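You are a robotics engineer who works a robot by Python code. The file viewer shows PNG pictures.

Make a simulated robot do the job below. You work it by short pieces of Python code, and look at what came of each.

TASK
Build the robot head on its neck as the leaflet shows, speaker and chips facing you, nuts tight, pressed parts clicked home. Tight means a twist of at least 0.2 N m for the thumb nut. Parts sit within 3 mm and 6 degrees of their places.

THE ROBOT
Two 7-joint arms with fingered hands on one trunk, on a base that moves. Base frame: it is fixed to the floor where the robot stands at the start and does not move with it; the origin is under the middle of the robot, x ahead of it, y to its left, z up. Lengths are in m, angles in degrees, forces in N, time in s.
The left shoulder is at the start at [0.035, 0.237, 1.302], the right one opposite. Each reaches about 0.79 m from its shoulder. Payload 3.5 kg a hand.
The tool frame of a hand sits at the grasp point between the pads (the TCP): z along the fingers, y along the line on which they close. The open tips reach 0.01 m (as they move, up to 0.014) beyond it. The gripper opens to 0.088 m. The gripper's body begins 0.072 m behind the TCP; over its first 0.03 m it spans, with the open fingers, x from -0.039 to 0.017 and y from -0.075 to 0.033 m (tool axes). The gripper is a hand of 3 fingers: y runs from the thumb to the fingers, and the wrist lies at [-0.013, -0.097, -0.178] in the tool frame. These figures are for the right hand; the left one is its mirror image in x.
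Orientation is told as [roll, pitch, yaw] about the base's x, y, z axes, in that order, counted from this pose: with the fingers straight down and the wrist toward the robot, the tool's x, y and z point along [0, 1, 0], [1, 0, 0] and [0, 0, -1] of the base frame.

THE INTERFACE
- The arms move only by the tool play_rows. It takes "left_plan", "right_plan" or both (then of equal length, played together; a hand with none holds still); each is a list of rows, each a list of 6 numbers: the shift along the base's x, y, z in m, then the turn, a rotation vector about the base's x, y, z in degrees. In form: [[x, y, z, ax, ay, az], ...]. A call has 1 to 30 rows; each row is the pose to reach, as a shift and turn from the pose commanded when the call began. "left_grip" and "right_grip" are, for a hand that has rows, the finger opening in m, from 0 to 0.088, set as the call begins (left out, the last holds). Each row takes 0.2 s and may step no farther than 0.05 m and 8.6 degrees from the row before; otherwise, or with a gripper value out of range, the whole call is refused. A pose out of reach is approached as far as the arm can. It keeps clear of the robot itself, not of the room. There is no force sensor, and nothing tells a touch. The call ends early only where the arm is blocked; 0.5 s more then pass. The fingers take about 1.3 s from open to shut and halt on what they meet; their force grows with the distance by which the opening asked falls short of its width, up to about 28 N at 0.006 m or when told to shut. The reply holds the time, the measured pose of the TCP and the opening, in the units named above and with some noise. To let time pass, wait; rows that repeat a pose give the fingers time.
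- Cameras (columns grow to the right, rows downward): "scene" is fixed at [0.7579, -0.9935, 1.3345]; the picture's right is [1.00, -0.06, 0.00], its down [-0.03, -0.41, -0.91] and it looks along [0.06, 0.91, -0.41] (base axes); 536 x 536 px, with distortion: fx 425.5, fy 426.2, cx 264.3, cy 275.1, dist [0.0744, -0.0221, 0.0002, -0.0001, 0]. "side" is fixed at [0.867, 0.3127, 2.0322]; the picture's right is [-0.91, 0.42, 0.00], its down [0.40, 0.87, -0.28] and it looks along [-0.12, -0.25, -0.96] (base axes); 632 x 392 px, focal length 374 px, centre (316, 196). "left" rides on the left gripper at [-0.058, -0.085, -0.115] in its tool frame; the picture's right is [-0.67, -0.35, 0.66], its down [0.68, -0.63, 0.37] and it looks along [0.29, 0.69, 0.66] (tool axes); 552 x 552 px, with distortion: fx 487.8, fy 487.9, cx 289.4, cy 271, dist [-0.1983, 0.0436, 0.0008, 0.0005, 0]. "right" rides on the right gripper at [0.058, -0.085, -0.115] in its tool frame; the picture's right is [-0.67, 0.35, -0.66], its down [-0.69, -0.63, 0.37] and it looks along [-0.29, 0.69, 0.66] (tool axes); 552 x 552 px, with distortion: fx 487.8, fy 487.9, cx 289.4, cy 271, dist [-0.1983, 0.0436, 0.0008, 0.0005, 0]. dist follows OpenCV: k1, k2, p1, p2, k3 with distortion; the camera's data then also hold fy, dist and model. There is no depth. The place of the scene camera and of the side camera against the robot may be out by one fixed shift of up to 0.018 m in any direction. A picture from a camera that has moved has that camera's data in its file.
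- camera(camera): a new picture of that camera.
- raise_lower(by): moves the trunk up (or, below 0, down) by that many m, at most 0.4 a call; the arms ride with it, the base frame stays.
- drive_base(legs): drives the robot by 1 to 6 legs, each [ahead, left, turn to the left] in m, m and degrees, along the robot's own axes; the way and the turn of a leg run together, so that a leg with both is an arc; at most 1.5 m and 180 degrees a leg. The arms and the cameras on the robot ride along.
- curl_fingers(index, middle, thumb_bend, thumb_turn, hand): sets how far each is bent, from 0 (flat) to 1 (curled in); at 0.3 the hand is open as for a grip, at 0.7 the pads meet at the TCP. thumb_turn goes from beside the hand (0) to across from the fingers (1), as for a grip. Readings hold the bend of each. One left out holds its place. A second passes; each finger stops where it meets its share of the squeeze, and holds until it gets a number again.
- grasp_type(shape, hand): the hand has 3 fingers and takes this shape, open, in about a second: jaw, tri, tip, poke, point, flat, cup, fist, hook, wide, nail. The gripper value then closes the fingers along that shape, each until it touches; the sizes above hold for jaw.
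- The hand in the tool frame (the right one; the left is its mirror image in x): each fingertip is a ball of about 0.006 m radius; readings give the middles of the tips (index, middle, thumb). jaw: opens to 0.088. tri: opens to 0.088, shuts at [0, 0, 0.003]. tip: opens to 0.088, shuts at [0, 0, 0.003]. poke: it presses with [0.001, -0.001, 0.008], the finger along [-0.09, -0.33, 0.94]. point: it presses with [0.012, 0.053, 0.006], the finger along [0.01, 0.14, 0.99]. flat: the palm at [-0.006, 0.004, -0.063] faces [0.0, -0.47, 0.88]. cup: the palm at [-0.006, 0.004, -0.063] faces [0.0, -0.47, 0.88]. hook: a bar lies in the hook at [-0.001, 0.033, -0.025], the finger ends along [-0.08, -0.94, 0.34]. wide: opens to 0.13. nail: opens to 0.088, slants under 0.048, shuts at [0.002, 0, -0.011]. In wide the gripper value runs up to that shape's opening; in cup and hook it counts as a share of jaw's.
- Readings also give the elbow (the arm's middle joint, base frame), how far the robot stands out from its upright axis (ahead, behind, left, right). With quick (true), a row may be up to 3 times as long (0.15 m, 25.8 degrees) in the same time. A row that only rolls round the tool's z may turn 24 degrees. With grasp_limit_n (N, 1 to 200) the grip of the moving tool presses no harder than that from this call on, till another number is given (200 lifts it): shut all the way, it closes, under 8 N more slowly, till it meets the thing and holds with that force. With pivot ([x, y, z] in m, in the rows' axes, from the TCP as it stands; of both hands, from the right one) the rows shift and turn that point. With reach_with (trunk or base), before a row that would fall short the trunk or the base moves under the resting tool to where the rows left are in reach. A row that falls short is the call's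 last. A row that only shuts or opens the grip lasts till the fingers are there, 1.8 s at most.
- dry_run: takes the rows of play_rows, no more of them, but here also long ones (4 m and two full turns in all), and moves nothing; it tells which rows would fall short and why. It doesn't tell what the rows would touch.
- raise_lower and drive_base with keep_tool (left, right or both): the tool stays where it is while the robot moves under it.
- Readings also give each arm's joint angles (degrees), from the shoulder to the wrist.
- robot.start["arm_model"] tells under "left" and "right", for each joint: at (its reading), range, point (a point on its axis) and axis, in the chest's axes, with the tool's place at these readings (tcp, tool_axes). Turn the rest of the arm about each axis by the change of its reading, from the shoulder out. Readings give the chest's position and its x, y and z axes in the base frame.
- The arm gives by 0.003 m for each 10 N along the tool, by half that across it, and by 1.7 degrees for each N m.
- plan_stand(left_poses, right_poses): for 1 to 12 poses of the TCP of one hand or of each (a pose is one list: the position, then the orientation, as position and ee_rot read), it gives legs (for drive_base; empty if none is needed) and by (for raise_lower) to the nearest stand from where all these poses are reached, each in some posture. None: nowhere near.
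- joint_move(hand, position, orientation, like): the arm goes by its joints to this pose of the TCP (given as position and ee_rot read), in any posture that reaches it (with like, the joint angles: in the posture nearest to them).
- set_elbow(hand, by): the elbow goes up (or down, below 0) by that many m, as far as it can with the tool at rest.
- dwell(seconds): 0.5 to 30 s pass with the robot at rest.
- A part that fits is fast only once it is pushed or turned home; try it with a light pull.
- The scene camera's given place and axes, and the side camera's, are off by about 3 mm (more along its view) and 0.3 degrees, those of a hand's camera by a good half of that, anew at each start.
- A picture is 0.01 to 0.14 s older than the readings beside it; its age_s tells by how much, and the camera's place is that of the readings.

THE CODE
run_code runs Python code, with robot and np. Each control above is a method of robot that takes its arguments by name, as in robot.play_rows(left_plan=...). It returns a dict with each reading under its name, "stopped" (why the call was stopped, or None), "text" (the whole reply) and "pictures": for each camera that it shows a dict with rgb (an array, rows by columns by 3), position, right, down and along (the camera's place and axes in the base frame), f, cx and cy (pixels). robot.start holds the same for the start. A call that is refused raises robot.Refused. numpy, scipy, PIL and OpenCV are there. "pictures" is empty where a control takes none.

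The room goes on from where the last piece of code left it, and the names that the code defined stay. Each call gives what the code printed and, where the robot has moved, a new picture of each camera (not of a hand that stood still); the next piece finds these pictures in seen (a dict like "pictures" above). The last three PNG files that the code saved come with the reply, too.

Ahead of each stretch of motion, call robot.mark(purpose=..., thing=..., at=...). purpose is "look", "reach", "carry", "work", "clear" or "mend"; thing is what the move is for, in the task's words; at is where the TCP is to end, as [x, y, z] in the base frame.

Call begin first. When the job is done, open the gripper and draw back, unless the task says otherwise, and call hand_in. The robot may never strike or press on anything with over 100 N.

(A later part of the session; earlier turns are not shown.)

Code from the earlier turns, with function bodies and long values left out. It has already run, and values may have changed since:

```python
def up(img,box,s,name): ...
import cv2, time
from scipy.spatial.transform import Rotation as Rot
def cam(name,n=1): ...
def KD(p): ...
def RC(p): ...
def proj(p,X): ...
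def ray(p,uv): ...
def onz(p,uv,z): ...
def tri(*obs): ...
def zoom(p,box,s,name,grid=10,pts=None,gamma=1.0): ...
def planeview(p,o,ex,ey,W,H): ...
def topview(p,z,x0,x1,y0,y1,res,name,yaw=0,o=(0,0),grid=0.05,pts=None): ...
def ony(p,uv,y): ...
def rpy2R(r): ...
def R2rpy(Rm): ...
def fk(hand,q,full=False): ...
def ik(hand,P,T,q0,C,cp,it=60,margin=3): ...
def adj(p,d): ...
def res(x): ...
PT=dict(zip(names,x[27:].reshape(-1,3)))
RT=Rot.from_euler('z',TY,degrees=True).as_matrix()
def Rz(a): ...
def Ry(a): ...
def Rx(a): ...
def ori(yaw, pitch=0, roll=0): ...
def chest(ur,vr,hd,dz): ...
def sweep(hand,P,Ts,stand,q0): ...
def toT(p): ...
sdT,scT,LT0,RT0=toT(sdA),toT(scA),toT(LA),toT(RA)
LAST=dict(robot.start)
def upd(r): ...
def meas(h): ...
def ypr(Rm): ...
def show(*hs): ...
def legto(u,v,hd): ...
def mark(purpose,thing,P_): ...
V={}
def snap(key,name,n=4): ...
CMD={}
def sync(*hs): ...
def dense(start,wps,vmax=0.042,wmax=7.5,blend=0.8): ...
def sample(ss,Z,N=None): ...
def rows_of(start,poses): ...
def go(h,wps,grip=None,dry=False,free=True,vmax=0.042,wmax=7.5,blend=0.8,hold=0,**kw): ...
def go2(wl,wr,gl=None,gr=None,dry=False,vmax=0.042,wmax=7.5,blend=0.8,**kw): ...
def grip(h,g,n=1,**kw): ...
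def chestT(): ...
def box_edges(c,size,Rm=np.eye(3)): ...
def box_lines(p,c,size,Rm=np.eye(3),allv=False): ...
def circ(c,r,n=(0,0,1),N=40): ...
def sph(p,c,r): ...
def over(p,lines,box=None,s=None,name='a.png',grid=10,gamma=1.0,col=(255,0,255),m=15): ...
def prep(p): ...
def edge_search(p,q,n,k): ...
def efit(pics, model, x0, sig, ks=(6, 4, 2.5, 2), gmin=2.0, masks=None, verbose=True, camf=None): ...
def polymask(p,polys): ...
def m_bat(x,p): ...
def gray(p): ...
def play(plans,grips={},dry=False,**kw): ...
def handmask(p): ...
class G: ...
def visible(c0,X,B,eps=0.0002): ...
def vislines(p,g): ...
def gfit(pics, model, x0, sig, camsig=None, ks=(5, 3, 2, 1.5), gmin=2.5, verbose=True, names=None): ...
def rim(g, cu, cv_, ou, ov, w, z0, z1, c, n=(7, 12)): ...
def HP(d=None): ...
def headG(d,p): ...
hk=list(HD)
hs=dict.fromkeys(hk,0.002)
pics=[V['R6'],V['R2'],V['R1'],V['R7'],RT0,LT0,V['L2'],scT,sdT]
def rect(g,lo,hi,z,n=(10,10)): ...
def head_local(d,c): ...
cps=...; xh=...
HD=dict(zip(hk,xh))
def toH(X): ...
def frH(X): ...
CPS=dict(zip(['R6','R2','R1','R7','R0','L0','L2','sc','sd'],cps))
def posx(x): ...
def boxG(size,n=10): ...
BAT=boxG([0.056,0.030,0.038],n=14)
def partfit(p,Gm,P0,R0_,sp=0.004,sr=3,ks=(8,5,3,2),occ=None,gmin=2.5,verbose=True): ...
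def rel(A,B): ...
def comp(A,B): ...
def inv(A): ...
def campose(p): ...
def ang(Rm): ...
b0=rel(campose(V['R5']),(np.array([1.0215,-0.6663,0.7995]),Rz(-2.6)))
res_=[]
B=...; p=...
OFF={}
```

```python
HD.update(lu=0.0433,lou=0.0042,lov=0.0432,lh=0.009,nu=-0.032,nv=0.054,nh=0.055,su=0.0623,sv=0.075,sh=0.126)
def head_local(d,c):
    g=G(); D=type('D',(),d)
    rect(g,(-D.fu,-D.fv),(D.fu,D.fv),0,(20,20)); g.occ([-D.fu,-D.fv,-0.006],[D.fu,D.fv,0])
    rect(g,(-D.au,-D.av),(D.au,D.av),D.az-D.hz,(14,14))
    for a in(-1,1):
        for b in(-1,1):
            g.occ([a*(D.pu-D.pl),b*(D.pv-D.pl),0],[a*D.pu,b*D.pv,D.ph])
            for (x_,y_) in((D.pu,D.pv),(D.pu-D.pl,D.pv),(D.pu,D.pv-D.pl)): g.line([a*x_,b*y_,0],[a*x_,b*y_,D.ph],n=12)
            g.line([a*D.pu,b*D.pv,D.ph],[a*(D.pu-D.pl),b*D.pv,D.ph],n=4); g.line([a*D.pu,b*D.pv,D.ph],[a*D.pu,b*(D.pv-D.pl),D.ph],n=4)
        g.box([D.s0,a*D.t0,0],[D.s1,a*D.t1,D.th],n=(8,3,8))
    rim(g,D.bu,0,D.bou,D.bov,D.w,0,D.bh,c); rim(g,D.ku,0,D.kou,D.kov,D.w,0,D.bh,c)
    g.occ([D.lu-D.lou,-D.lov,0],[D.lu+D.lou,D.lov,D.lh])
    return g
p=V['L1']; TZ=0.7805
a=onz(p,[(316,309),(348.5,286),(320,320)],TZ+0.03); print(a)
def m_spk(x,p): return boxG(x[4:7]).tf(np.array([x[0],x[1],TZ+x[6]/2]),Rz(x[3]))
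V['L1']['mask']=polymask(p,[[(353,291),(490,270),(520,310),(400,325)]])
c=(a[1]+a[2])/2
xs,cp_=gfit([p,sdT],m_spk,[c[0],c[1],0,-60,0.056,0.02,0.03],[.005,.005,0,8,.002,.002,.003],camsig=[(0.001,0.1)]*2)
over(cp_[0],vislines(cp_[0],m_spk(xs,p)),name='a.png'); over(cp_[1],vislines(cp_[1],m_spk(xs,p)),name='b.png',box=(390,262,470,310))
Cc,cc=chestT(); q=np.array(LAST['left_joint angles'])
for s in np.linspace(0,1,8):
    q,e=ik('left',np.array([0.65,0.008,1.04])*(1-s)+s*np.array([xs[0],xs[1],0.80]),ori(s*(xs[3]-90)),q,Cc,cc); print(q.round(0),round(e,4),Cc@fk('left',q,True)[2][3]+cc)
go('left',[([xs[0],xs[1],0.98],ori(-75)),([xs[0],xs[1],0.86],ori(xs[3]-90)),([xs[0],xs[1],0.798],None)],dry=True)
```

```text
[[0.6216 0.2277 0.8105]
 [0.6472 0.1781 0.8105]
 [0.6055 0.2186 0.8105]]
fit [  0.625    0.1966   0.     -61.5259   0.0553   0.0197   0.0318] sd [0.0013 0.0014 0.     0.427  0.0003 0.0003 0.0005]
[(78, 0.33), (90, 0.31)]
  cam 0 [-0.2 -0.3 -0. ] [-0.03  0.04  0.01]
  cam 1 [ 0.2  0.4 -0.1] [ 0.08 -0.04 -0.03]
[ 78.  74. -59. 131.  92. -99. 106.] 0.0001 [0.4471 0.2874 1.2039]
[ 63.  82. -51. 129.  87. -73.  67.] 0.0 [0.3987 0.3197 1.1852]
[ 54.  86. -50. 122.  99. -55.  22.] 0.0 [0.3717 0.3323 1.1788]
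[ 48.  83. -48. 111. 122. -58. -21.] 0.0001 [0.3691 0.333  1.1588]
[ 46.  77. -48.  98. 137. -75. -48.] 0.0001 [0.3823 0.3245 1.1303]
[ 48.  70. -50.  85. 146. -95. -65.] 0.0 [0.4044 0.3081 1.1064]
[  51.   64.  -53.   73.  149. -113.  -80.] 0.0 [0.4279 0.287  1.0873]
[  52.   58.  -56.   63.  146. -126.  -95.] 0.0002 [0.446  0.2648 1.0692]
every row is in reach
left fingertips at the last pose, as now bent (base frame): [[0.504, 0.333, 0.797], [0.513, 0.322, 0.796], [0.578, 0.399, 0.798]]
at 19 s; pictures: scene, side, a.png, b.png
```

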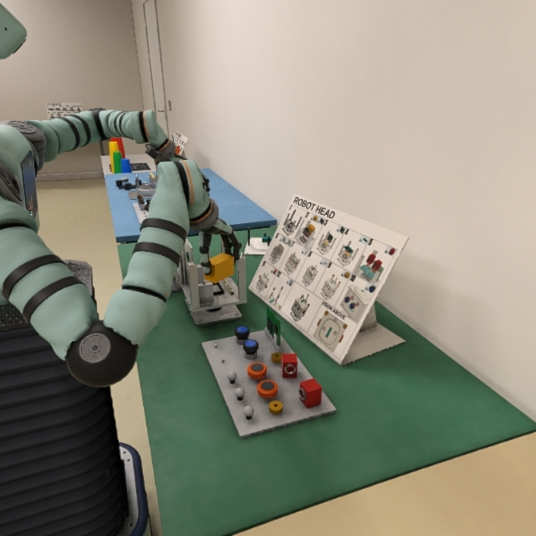

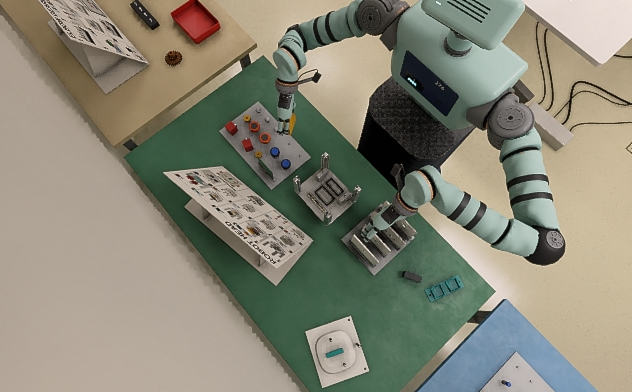

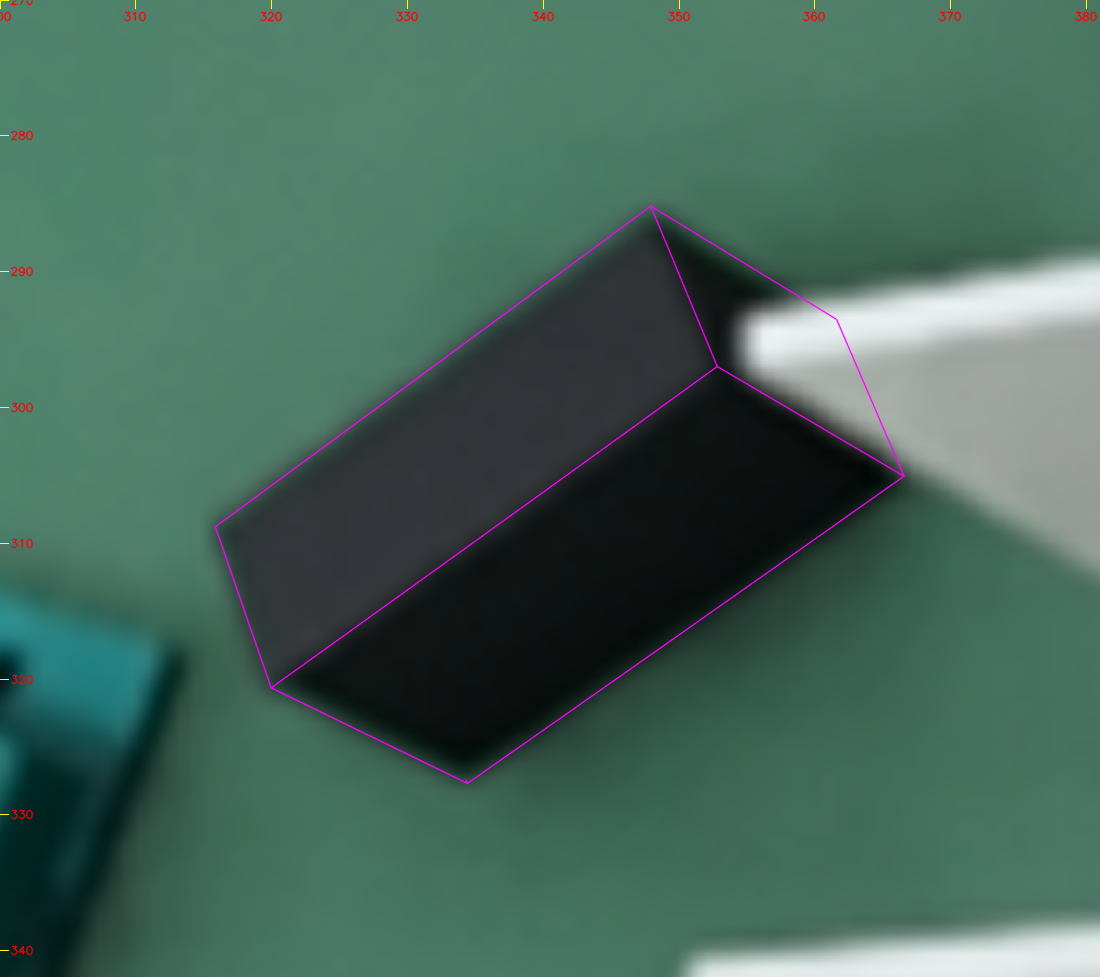

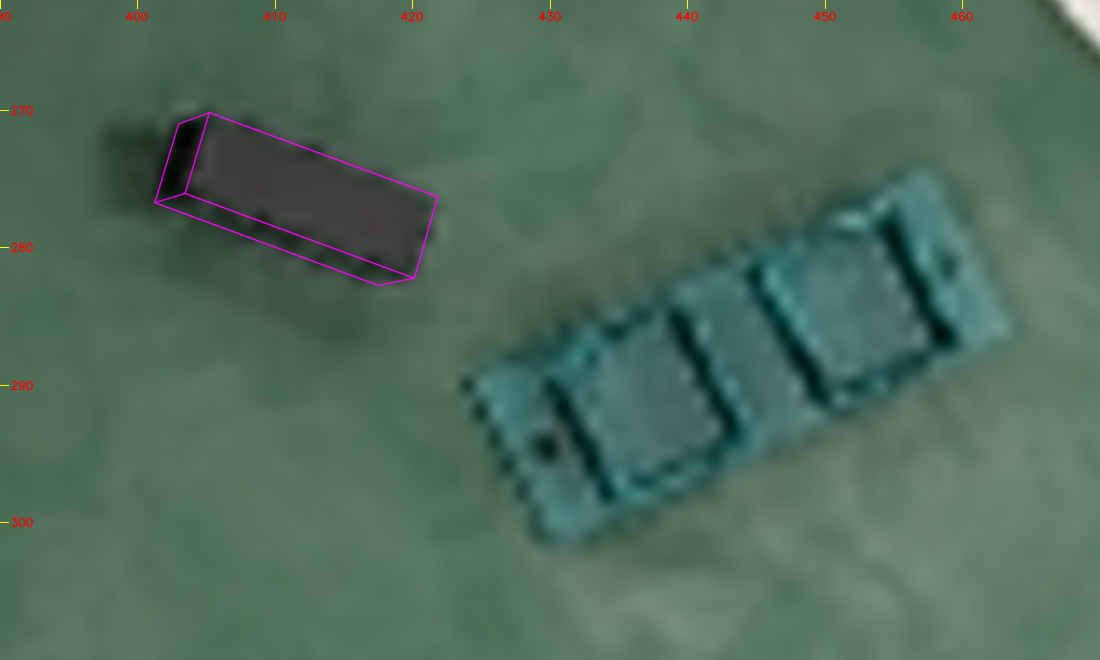

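```python
def tcp_of(p): return comp(campose(p),inv(OFF[p['name']]))
def tcp_for(h,part_in_cam,goal): return comp(comp(goal,inv(part_in_cam)),inv(OFF[h]))
def locate(p,extra=None,ks=(6,4,2.5,1.5),cs=(0.002,0.25),verbose=True):
    def md(x,pp):
        g=headG(HD,pp)
        return g+extra(pp) if extra else g
    _,c=gfit([p],md,[0.],[0.],camsig=[cs],ks=ks,verbose=verbose); return c[0]
bic=(np.mean([res_[1][0],res_[2][0]],0),Rot.from_matrix([res_[1][1],res_[2][1]]).mean().as_matrix())
goal=(frH([HD['bu'],0,0.019]),Rz(90+HD['hyaw']))
Tg=tcp_for('right',bic,goal); print(Tg[0],ypr(Tg[1]))
Z=np.array([0,0,1.])
mark('carry','battery',Tg[0])
go('right',[([Tg[0][0]-0.003,Tg[0][1],1.005],Tg[1]),(Tg[0]+0.022*Z,None,0.035)],blend=0.6)
p=snap('R8','right')
B=partfit(p,BAT,*comp(campose(p),bic),ks=(4,3,2)); bic=rel(campose(p),B)
pc=locate(p,lambda pp:BAT.tf(*comp(campose(pp),bic)).only_occ())
B=comp(campose(pc),bic); print('bat in H',toH(B[0]),ang(B[1]))
over(pc,vislines(pc,headG(HD,pc)+BAT.tf(*B)),box=(0,100,420,552))
```

```text
[ 0.6615 -0.1886  0.861 ] [90.515  -0.9231 -1.6622]
right 13 rows; at [ 0.6615 -0.1895  0.8833] ypr [90.2 -1.3 -1.6] err mm [-0.  -0.9  0.3] open 0.0432 t 22.3
fit [ 0.0009  0.0012 -0.0024  0.9353 -0.8525  0.2812] sd [0.0002 0.0003 0.0005 0.1904 0.1327 0.0946]
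[(60, 0.1)]
fit [0.] sd [0.]
[(166, 0.59)]
  cam 0 [ 1.1  2.7 -0.9] [0.2  0.03 0.25]
bat in H [0.0071 0.0019 0.0372] [90.38 -1.37 -0.77]
at 22 s; pictures: scene, right, side, a.png
```

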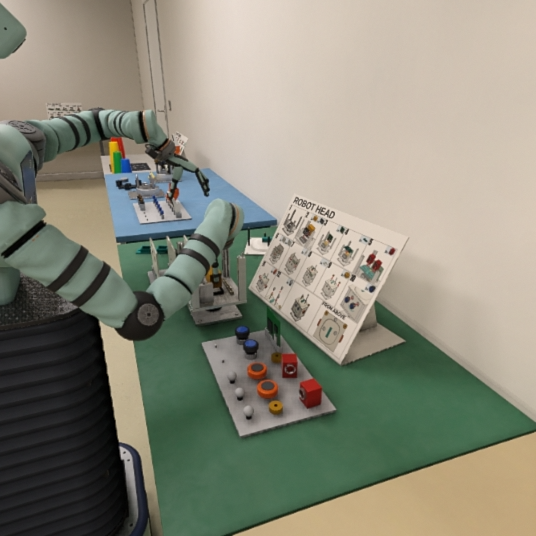

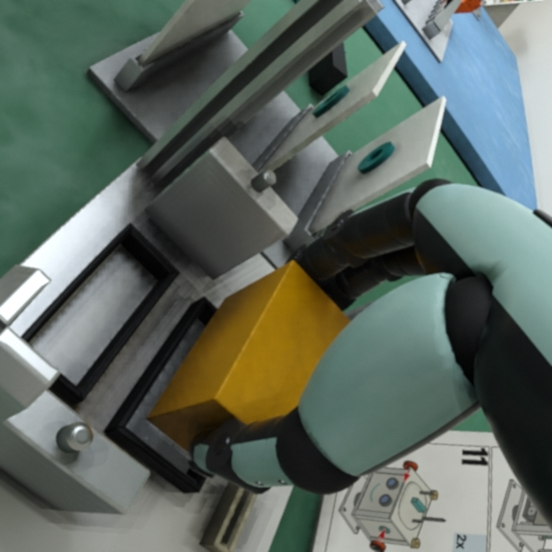

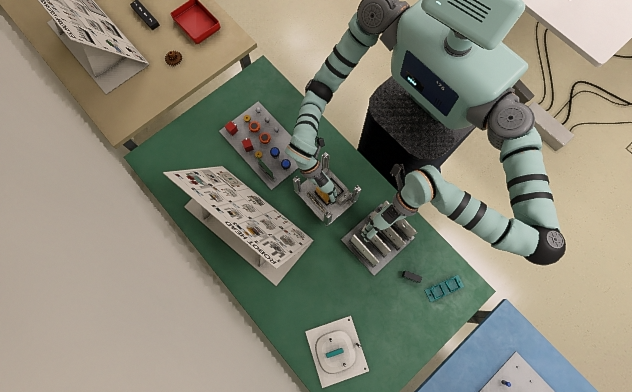

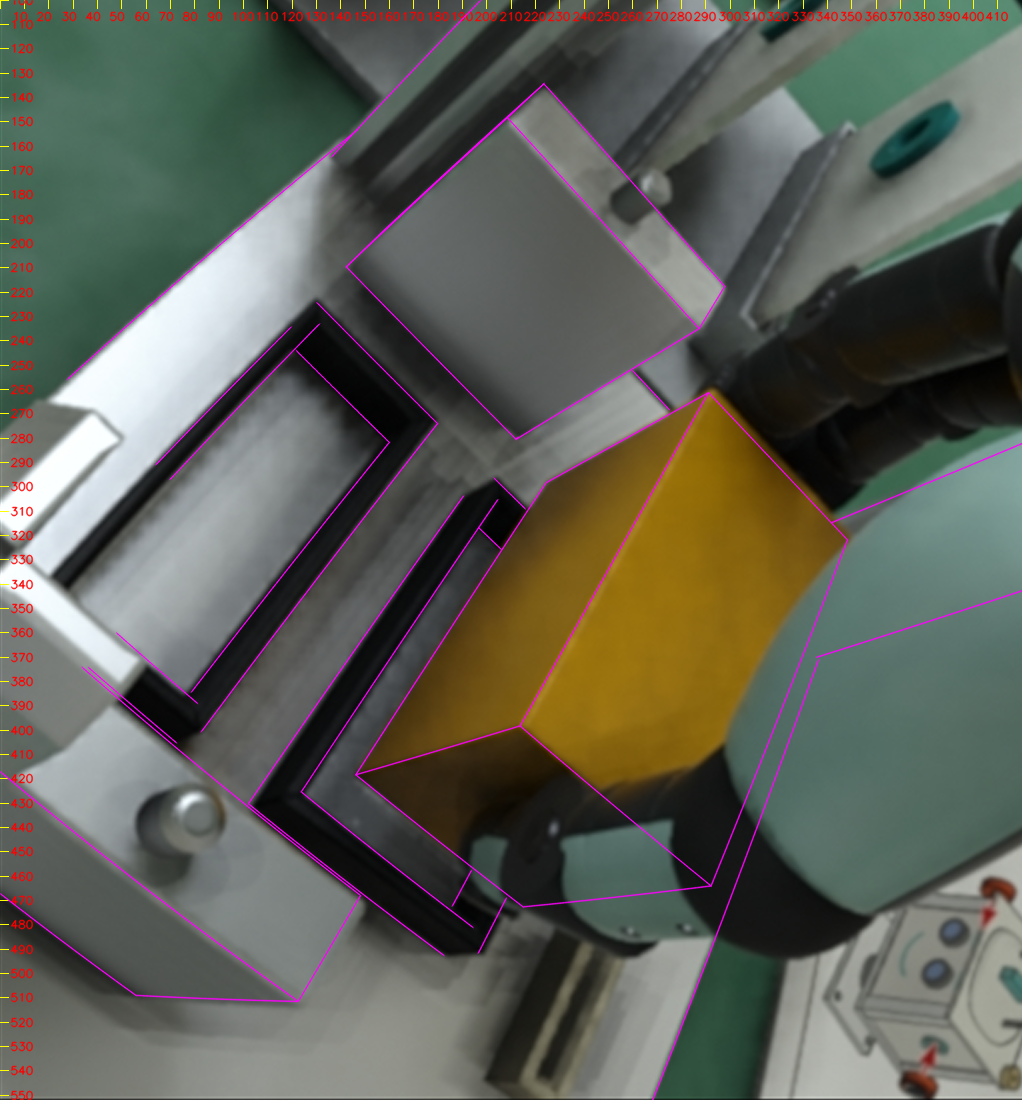

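```python
def silbox(size,c,n=14,inner=False):
    g=G()
    for a,b,n1,n2 in box_edges([0,0,0],size):
        f1=(c-a)@n1>0; f2=(c-a)@n2>0
        if f1!=f2 or(inner and f1 and f2): g.line(a,b,n=n)
    h=np.array(size)/2; return g.occ(-h,h)
def m2(x,p):
    P_=np.array([x[0],x[1],x[2]+x[6]/2]);R_=Rz(x[3]); return silbox(x[4:7],(p['position']-P_)@R_).tf(P_,R_)
xb2,cb=gfit([V['R3'],V['R4'],RT0,scT],m2,[1.0215,-0.6663,0.7805,-2.6,0.056,0.03,0.038],[.003,.003,0.0003,3,.003,.003,.003],camsig=[(0.0008,0.1)]*4,ks=(3,2,1.5))
V['R8']['mask']=polymask(V['R8'],[[(0,260),(60,270),(65,385),(0,420)]])
pics=[V['R6'],V['R2'],V['R1'],V['R7'],RT0,LT0,V['L2'],scT,sdT,V['R8']]
for k in('lu','lou','lov','lh'): hs[k]=0
def md(x,p):
    g=headG(dict(zip(hk,x)),p)
    if p['rgb'] is V['R8']['rgb']: g=g+BAT.tf(*comp(campose(p),bic)).only_occ()
    return g
xh,cps=gfit(pics,md,[HD[k] for k in hk],[hs[k] for k in hk],camsig=[(0.001,0.15)]*len(pics),ks=(5,3,2,2,1.5),names=hk)
HD=dict(zip(hk,xh)); pc=cps[-1]
for sz in([0.056,0.030,0.038],xb2[4:7]):
  for k in('R5','R8'):
    p=V[k]; B=partfit(p,lambda c:silbox(sz,c),*comp(campose(p),bic),ks=(5,3,2),verbose=False); b_=rel(campose(p),B)
    print(k,'in tool',comp(OFF['right'],b_)[0],'T',B[0],ang(B[1]))
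  B=comp(campose(pc),b_); print('  in H',toH(B[0]),ang(B[1]),'bottom',toH(B[0]+B[1]@[0,0,-0.019]))
```

```text
fit [ 1.0207 -0.666   0.7809 -2.3994  0.0556  0.0299  0.0381] sd [0.0006 0.0006 0.0003 0.1552 0.0002 0.0001 0.0002]
[(69, 0.11), (18, 0.16), (84, 0.25), (84, 0.17)]
  cam 0 [ 0.7 -0.5 -2.8] [-0.04  0.02 -0.01]
  cam 1 [ 0.3  0.7 -0.5] [0.04 0.01 0.03]
  cam 2 [-0.6 -0.2  0.1] [-0.04 -0.01 -0.09]
  cam 3 [-0.4 -0.1  0. ] [-0.01  0.04  0.04]
hu=0.6557(0.0004)  hv=-0.1896(0.0004)  hz=0.8375(0.0006)  hyaw=0.2870(0.0483)  fu=0.0692(0.0001)  fv=0.0824(0.0001)  ph=0.1140(0.0002)  pu=0.0683(0.0001)  pv=0.0812(0.0001)  pl=0.0180(0.0001)  s0=-0.0523(0.0001)  s1=-0.0101(0.0001)  t0=0.0480(0.0001)  t1=0.0596(0.0001)  th=0.0473(0.0001)  bu=0.0062(0.0001)  bou=0.0184(0.0001)  bov=0.0313(0.0001)  bh=0.0091(0.0001)  w=0.0026(0.0001)  ku=-0.0391(0.0001)  kou=0.0134(0.0000)  kov=0.0311(0.0001)  au=0.0604(0.0002)  av=0.0705(0.0002)  az=0.7868(0.0006)
[(301, 0.24), (117, 0.16), (107, 0.21), (161, 0.19), (292, 0.31), (163, 0.16), (47, 0.18), (312, 0.3), (458, 0.35), (139, 0.26)]
  cam 0 [-0.1  1.6 -0.3] [-0.18 -0.22 -0.09]
  cam 1 [ 1.4  0.6 -0. ] [-0.18 -0.17 -0.1 ]
  cam 2 [ 1.3 -0.2 -0.5] [-0.12 -0.24 -0.03]
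  cam 3 [1.  0.1 0.1] [-0.14 -0.14 -0.32]
  cam 4 [-0.1 -1.2  0.1] [-0.    0.04 -0.05]
  cam 5 [-1.8 -0.6  0.3] [-0.18  0.09  0.06]
  cam 6 [-0.9 -0.8 -0.9] [ 0.04  0.05 -0.17]
  cam 7 [-0.  -0.2  0.5] [0.01 0.05 0.08]
  cam 8 [-0.1  0.1  0.1] [-0.1   0.11 -0.  ]
  cam 9 [-0.7  0.5  0.5] [ 0.06 -0.07 -0.13]
R5 in tool [-0.0015  0.0028  0.0091] T [ 1.0255 -0.6668  0.7952] [-3.01  2.54  1.23]
R8 in tool [-0.0012  0.0005  0.0069] T [ 0.6626 -0.1907  0.8753] [90.21 -0.59 -0.52]
  in H [ 0.0066 -0.0007  0.0385] [90.08 -0.65 -0.59] bottom [ 0.0068 -0.0004  0.0195]
R5 in tool [-0.0013  0.0025  0.0087] T [ 1.0252 -0.6667  0.7956] [-2.88  2.11  1.06]
R8 in tool [-0.0009 -0.0001  0.006 ] T [ 0.6623 -0.1912  0.8762] [90.24 -0.61 -0.55]
  in H [ 0.0062 -0.0012  0.0394] [90.11 -0.67 -0.62] bottom [ 0.0065 -0.001   0.0204]
at 22 s; pictures: none, as the robot has not moved
```

```python
def shift_to(h,cur,goal):
    # TCP command that takes a held part from pose cur to pose goal (both in the table frame)
    D=comp(goal,inv(cur)); return comp(D,CMD[h])
bic=b_
B=comp(campose(pc),bic)
g1=(frH([HD['bu'],-0.0002,0.019+0.012]),Rz(90+HD['hyaw']))
T1=shift_to('right',B,g1); print(T1[0]-CMD['right'][0],ypr(T1[1]))
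go('right',[(T1[0],T1[1],0.008),(T1[0]-0.008*Z,None,0.006)],free=False,blend=0.3)
p=snap('R9','right')
def check(p,Gm,pic,ks=(5,3,2),sp=0.002,sr=2,extra=None,name='a.png',box=(0,100,420,552),gamma=1.0,cs=(0.0012,0.2)):
    B=partfit(p,Gm,*comp(campose(p),pic),sp=sp,sr=sr,ks=ks,verbose=False); pic=rel(campose(p),B)
    def pg(pp):
        B=comp(campose(pp),pic); g=(Gm((pp['position']-B[0])@B[1]) if callable(Gm) else Gm).tf(*B); return g
    pc=locate(p,lambda pp:pg(pp).only_occ()+(extra(pp) if extra else G()),cs=cs)
    B=comp(campose(pc),pic); print('part in tool',comp(OFF[p['name']],pic)[0],'in H',toH(B[0]),ang(HP()[1].T@B[1]))
    over(pc,vislines(pc,headG(HD,pc)+pg(pc)+(extra(pc) if extra else G())),box=box,name=name,gamma=gamma,grid=20)
    return pic,pc,B
p['mask']=polymask(p,[[(0,240),(40,250),(45,385),(0,420)]])
bic2,pc,B=check(p,lambda c:silbox(xb2[4:7],c),bic,sp=0.0005,sr=1)
```

```text
[-0.      0.0011 -0.0084] [90.6882 -0.2596 -1.0347]
right 4 rows; at [ 0.6606 -0.1897  0.8659] ypr [90.7 -0.3 -1.2] err mm [-0.9 -2.3 -0.7] open 0.0427 t 23.5
fit [0.] sd [0.]
[(137, 0.27)]
  cam 0 [-1.5  1.  -0.5] [ 0.24 -0.16 -0.16]
part in tool [-0.0013  0.0001  0.0053] in H [ 0.0063 -0.0004  0.0234] [90.75 -1.31 -2.02]
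at 23 s; pictures: scene, right, side, a.png
```

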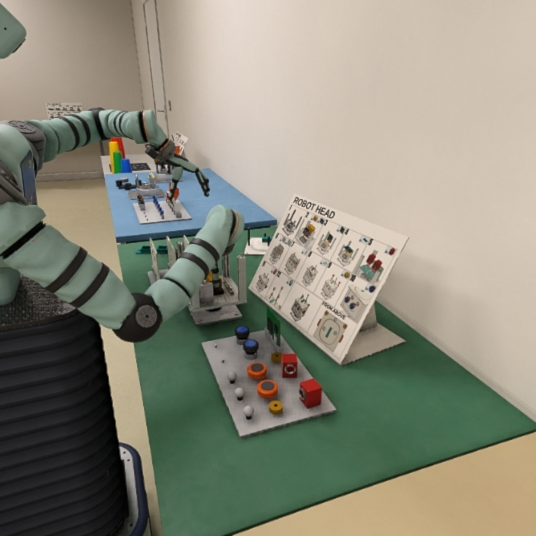

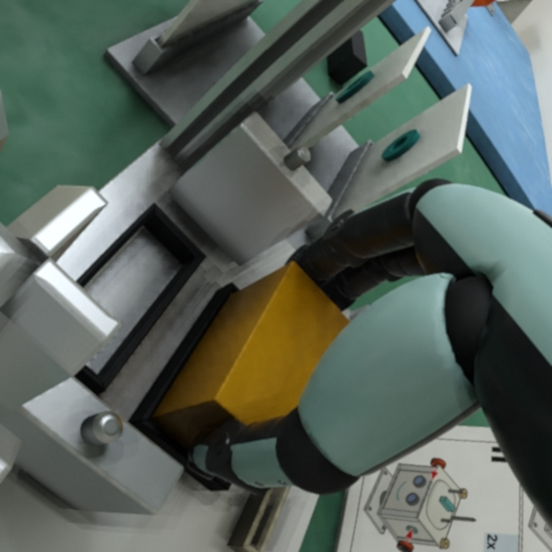

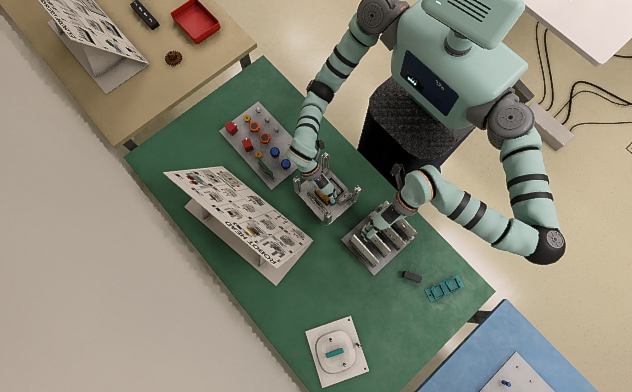

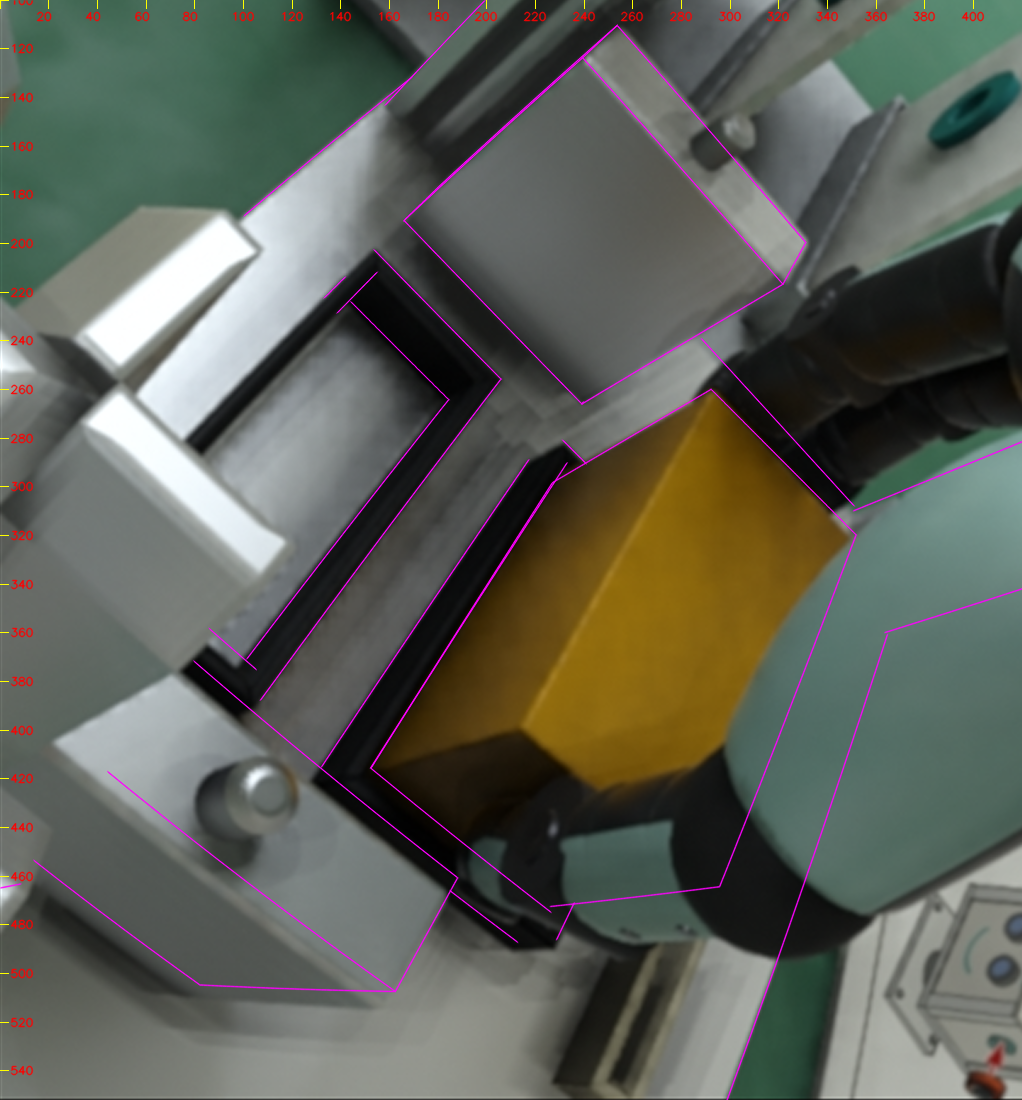

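```python
mark('work','battery',CMD['right'][0]-0.005*Z)
go('right',[(CMD['right'][0]-0.009*Z,None,0.005)],free=False)
p=snap('R10','right')
def post_mask(p):
    # front posts seen from close by: hull of the post boxes
    m=np.zeros(p['rgb'].shape[:2],np.uint8)
    for a in(-1,1):
        for b in(-1,1):
            c=frH([a*(HD['pu']-0.009),b*(HD['pv']-0.009),HD['ph']])
            if np.linalg.norm(c-p['position'])<0.07:
                X=np.array([frH([a*(HD['pu']-i),b*(HD['pv']-j),HD['ph']+k]) for i in(-0.001,0.02) for j in(-0.001,0.02) for k in np.linspace(0.003,-0.05,8)])
                cc_=(X-p['position'])@RC(p).T; X=X[(np.hypot(cc_[:,0],cc_[:,1])<1.5*cc_[:,2])]
                if len(X)>2: cv2.fillConvexPoly(m,cv2.convexHull(proj(p,X).astype(np.int32)),1)
    return m>0
p['mask']=post_mask(p)
pc=locate(p,lambda pp:BAT.tf(*comp(campose(pp),bic)).only_occ())
B=comp(campose(pc),bic); print(toH(B[0]),ang(B[1]))
over(pc,vislines(pc,headG(HD,pc)+BAT.tf(frH([HD['bu'],0,0.019]),Rz(90+HD['hyaw']))),box=(0,100,420,552),grid=20)
```

```text
right 4 rows; at [ 0.6604 -0.1881  0.8618] ypr [90.5 -0.3 -1.4] err mm [-1.1 -0.6  4.2] open 0.0426 t 24.3
fit [0.] sd [0.]
[(82, 0.19)]
  cam 0 [-1.4  0.4 -0.7] [-0.03 -0.31 -0.07]
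[0.0058 0.0001 0.0191] [90.38  0.27 -0.62]
at 24 s; pictures: scene, right, side, a.png
```

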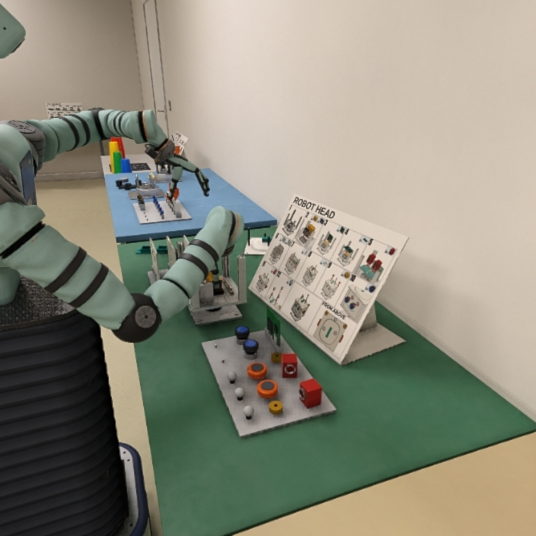

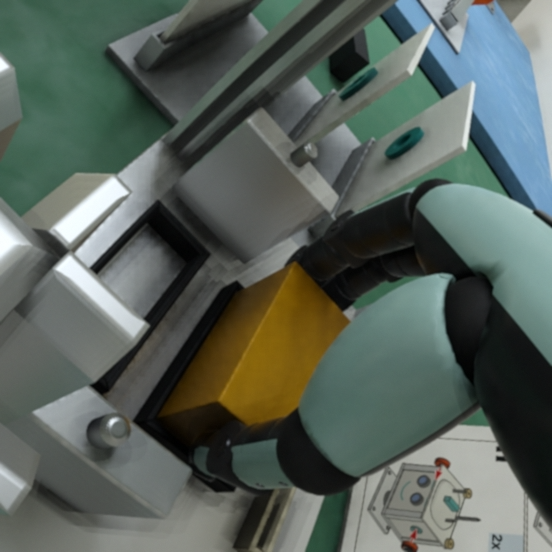

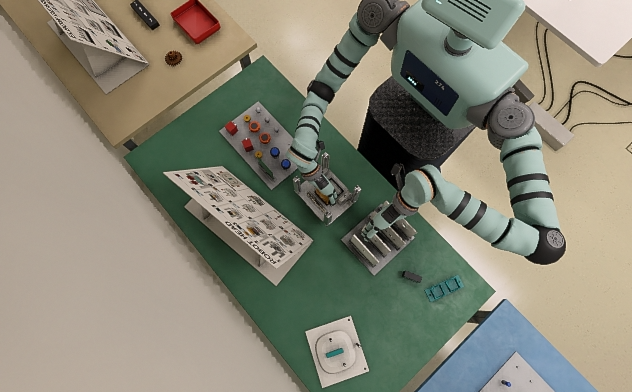

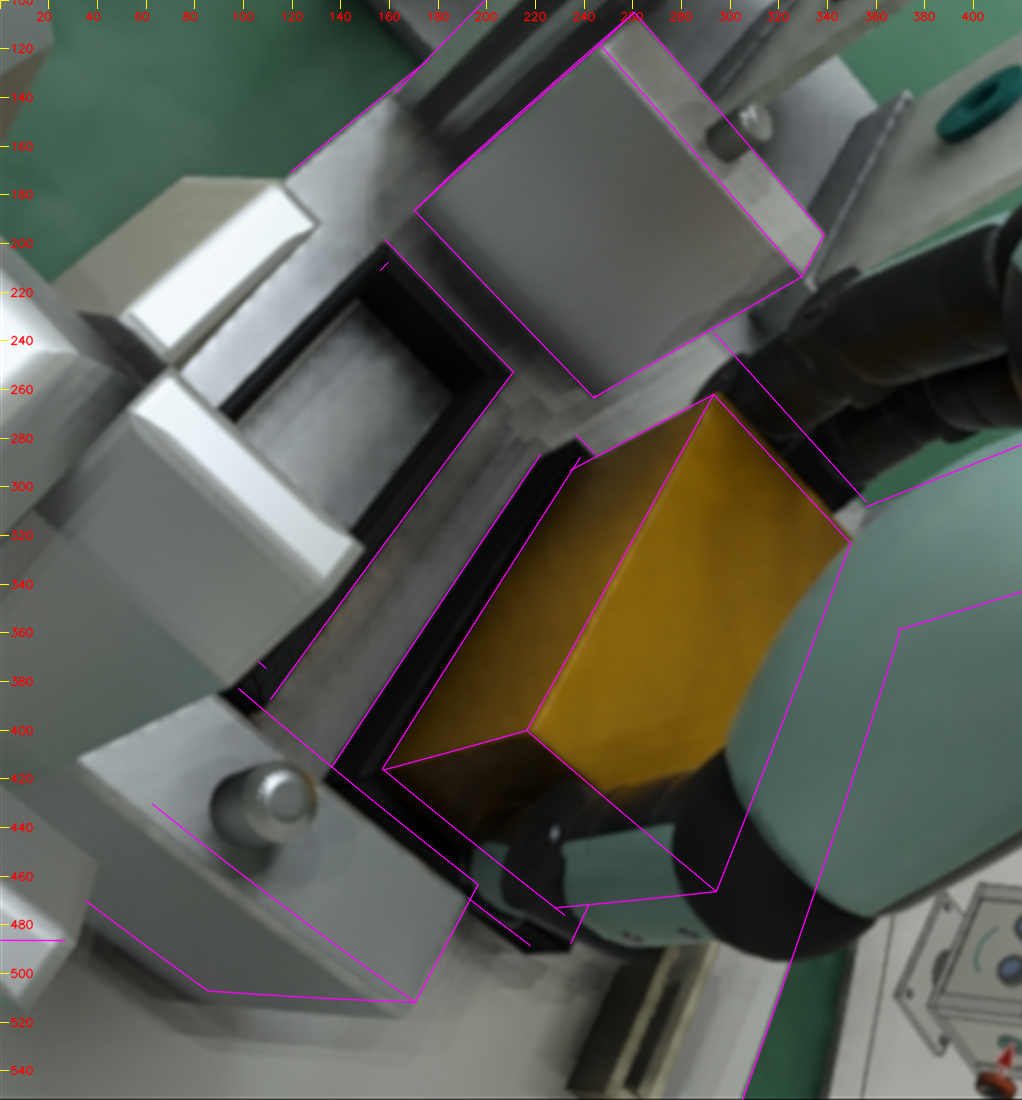

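```python
def go2(wl,wr,gl=None,gr=None,dry=False,vmax=0.042,wmax=7.5,blend=0.8,syncs=('left','right'),**kw):
    if syncs: sync(*syncs)
    D={'left':dense(CMD['left'],wl,vmax,wmax,blend),'right':dense(CMD['right'],wr,vmax,wmax,blend)}
    N=max(len(sample(*d)) for d in D.values())
    r=play({h:sample(*d,N) for h,d in D.items()},{'left':gl,'right':gr},dry,**kw)
    if not dry: print(N,'rows'); show()
    return r
pcbT=(PT['pcbL']+PT['pcbR'])/2@RT; print(pcbT)
mark('clear','battery',[0.661,-0.189,0.99])
go('right',[(CMD['right'][0]+0.004*Z,None)],grip=0.068,free=False,hold=2)
print(LAST['right_fingertips'])
mark('reach','speaker',[xs[0],xs[1],0.80])
P_=CMD['right'][0]
go2([([0.63,0.17,1.0],ori(-70)),([xs[0],xs[1],0.93],ori(-125)),([xs[0],xs[1],0.845],ori(xs[3]-90))],
    [([P_[0],P_[1],1.0],ori(90)),([0.72,-0.34,1.0],ori(35)),([pcbT[0]-0.003,pcbT[1],0.90],ori(0))],gl=0.045,syncs=('left',),blend=0.6)
p=snap('L5','left'); snap('R11','right')
P_,R_=p['tcp']; over(p,vislines(p,m_spk(xs,p))+[sph(p,P_+R_@t,0.006) for t in p['tips']],gamma=0.7)
```

```text
[ 0.7484 -0.3985  0.8618]
right 3 rows; at [ 0.6614 -0.1884  0.8618] ypr [90.7 -0.4 -1.3] err mm [-0.1 -0.9  0.2] open 0.0728 t 25.4
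[[0.0048, 0.0425, 0.0039], [-0.01, 0.0407, 0.004], [0.0001, -0.0429, 0.0021]]
22 rows
left [0.6255 0.1966 0.8478] ypr [-151.6   -0.1    0. ] open 0.0429 q [52.1, 61.4, -50.1, 70.1, 152.9, -135.5, -84.1] elb [0.435 0.276 1.085]
right [ 0.7426 -0.4006  0.902 ] ypr [0.2 0.2 0. ] open 0.0697 q [35.3, 31.5, -15.1, 106.4, 57.2, -108.5, 65.8] elb [ 0.425 -0.553  0.957]
t 31.0 base [ 0.1955 -0.1846] 0.6 chest [ 0.2044 -0.1848  1.1697]
at 31 s; pictures: scene, right, left, side, a.png
```

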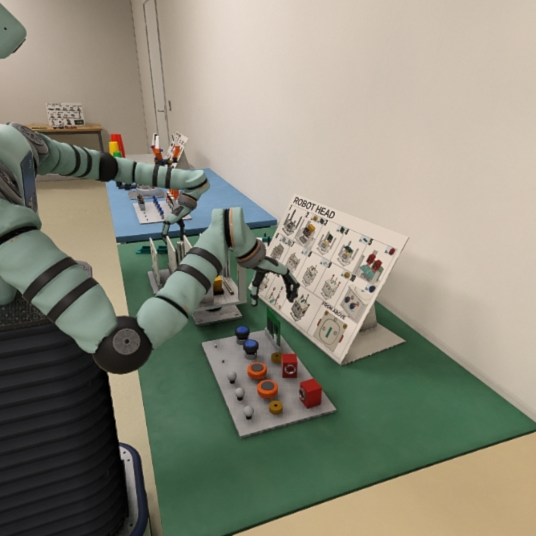

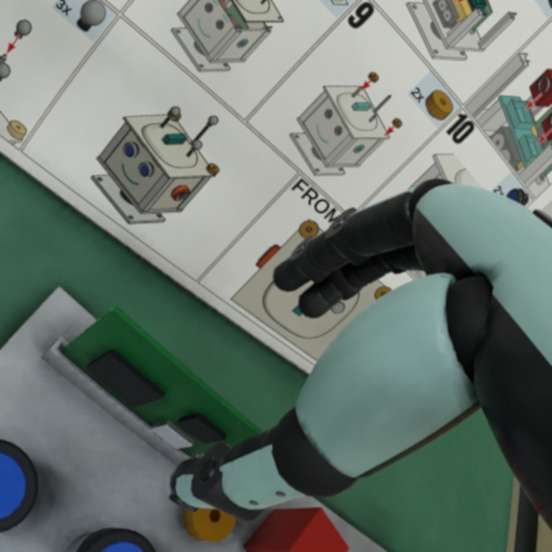

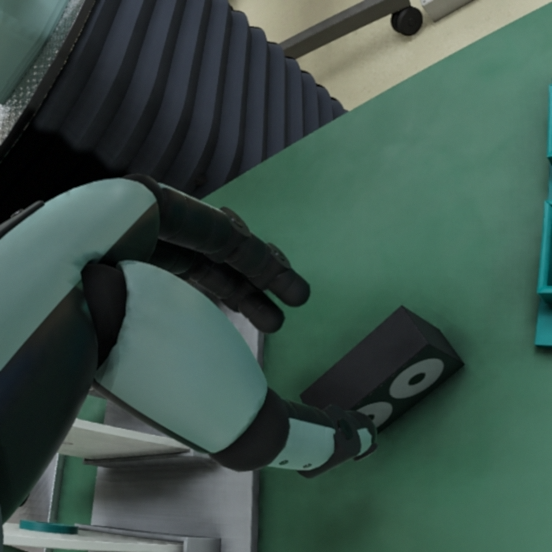

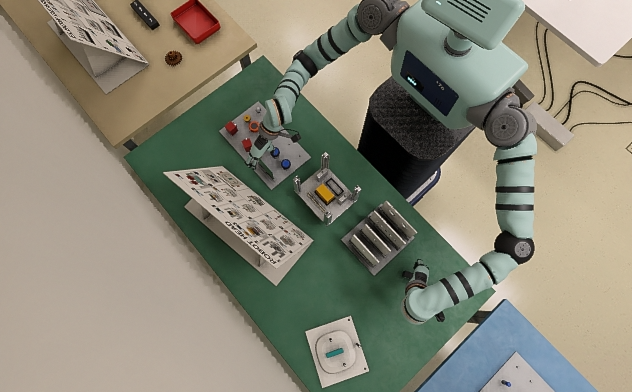

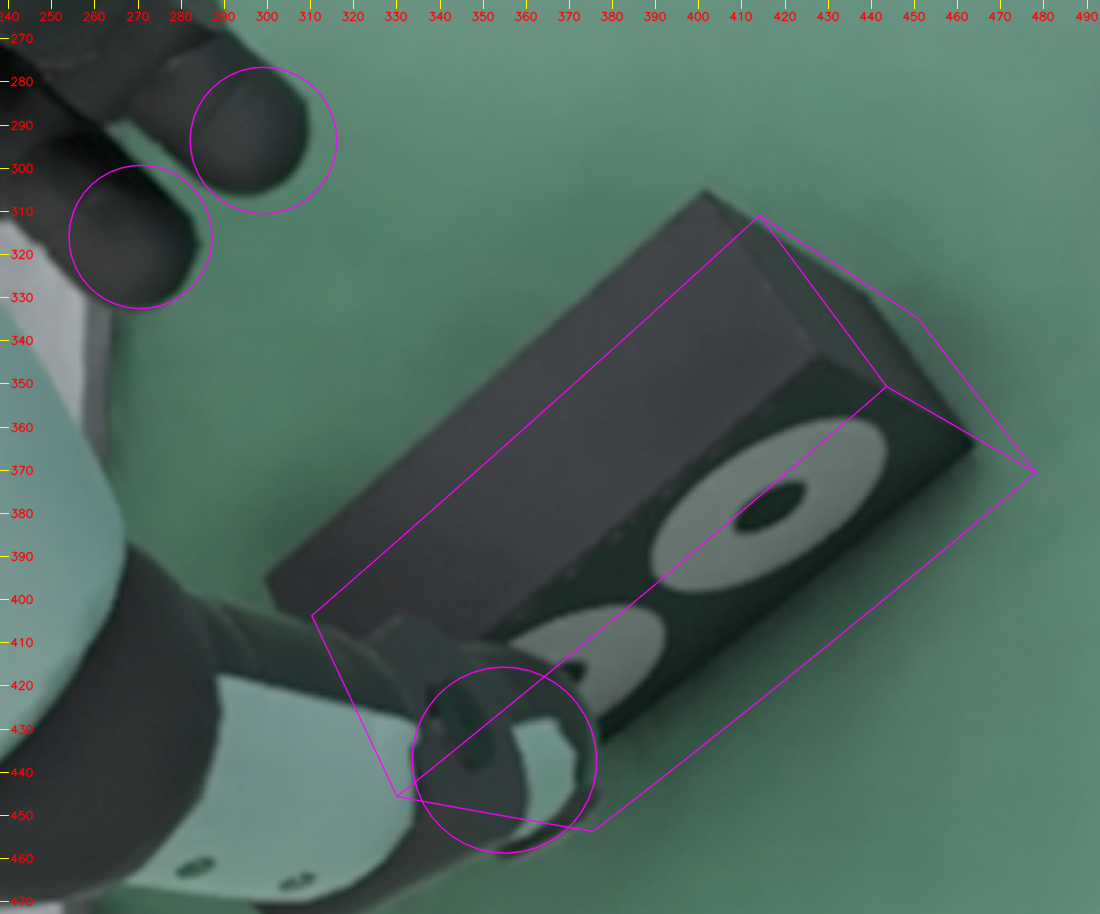

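```python
p=V['L5']
a=onz(p,[(401.5,305),(299,395),(428,343.5)],TZ+0.032); print(a); c=(a[1]+a[2])/2
xs2,_=gfit([p],m_spk,[c[0],c[1],0,-61.5,0.056,0.02,0.032],[.005,.005,0,4,.002,.002,.003],gmin=1.5)
over(p,vislines(p,m_spk(xs2,p)),gamma=0.7,name='a.png')
p=V['R11']
def m_pcb(x,p):
    P_=np.array([x[0],x[1],x[2]-x[5]/2]); R_=Rz(x[3])@Ry(x[6]); g=silbox([0.0016,x[4],x[5]],(p['position']-P_)@R_).tf(P_,R_)
    return g+G().occ([x[0]-0.005,x[1]-0.045,0.78],[x[0]+0.005,x[1]+0.045,0.796])
xp_,cp_=gfit([p,V['R2'],V['R1'],RT0],m_pcb,[0.7484,-0.3985,0.8618,0,0.079,0.076,0],[.003,.003,.003,2,.003,0,1],camsig=[(0.001,0.15)]*4)
over(cp_[0],vislines(cp_[0],m_pcb(xp_,cp_[0])),name='b.png',box=(30,270,330,552))
over(cp_[3],vislines(cp_[3],m_pcb(xp_,cp_[3])),name='c.png')
```

```text
[[0.5995 0.2115 0.8125]
 [0.6252 0.162  0.8125]
 [0.6168 0.2204 0.8125]]
fit [  0.6212   0.1913   0.     -62.1999   0.056    0.0194   0.0327] sd [0.0005 0.0009 0.     0.1802 0.002  0.0001 0.0002]
[(62, 0.15)]
fit [ 0.7436 -0.399   0.8666  0.9945  0.0795  0.076   0.1062] sd [0.0014 0.0007 0.0016 0.5878 0.0004 0.     0.4931]
[(13, 0.19), (25, 0.25), (47, 0.15), (52, 0.3)]
  cam 0 [-0.  -0.1  0. ] [-0.09  0.01 -0.  ]
  cam 1 [ 0.5  0.3 -1.5] [0.05 0.05 0.02]
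  cam 2 [ 0.7  0.3 -0.2] [ 0.01 -0.07  0.01]
  cam 3 [-0.7 -0.5  1.2] [-0.17 -0.15 -0.13]
at 31 s; pictures: a.png, b.png, c.png
```

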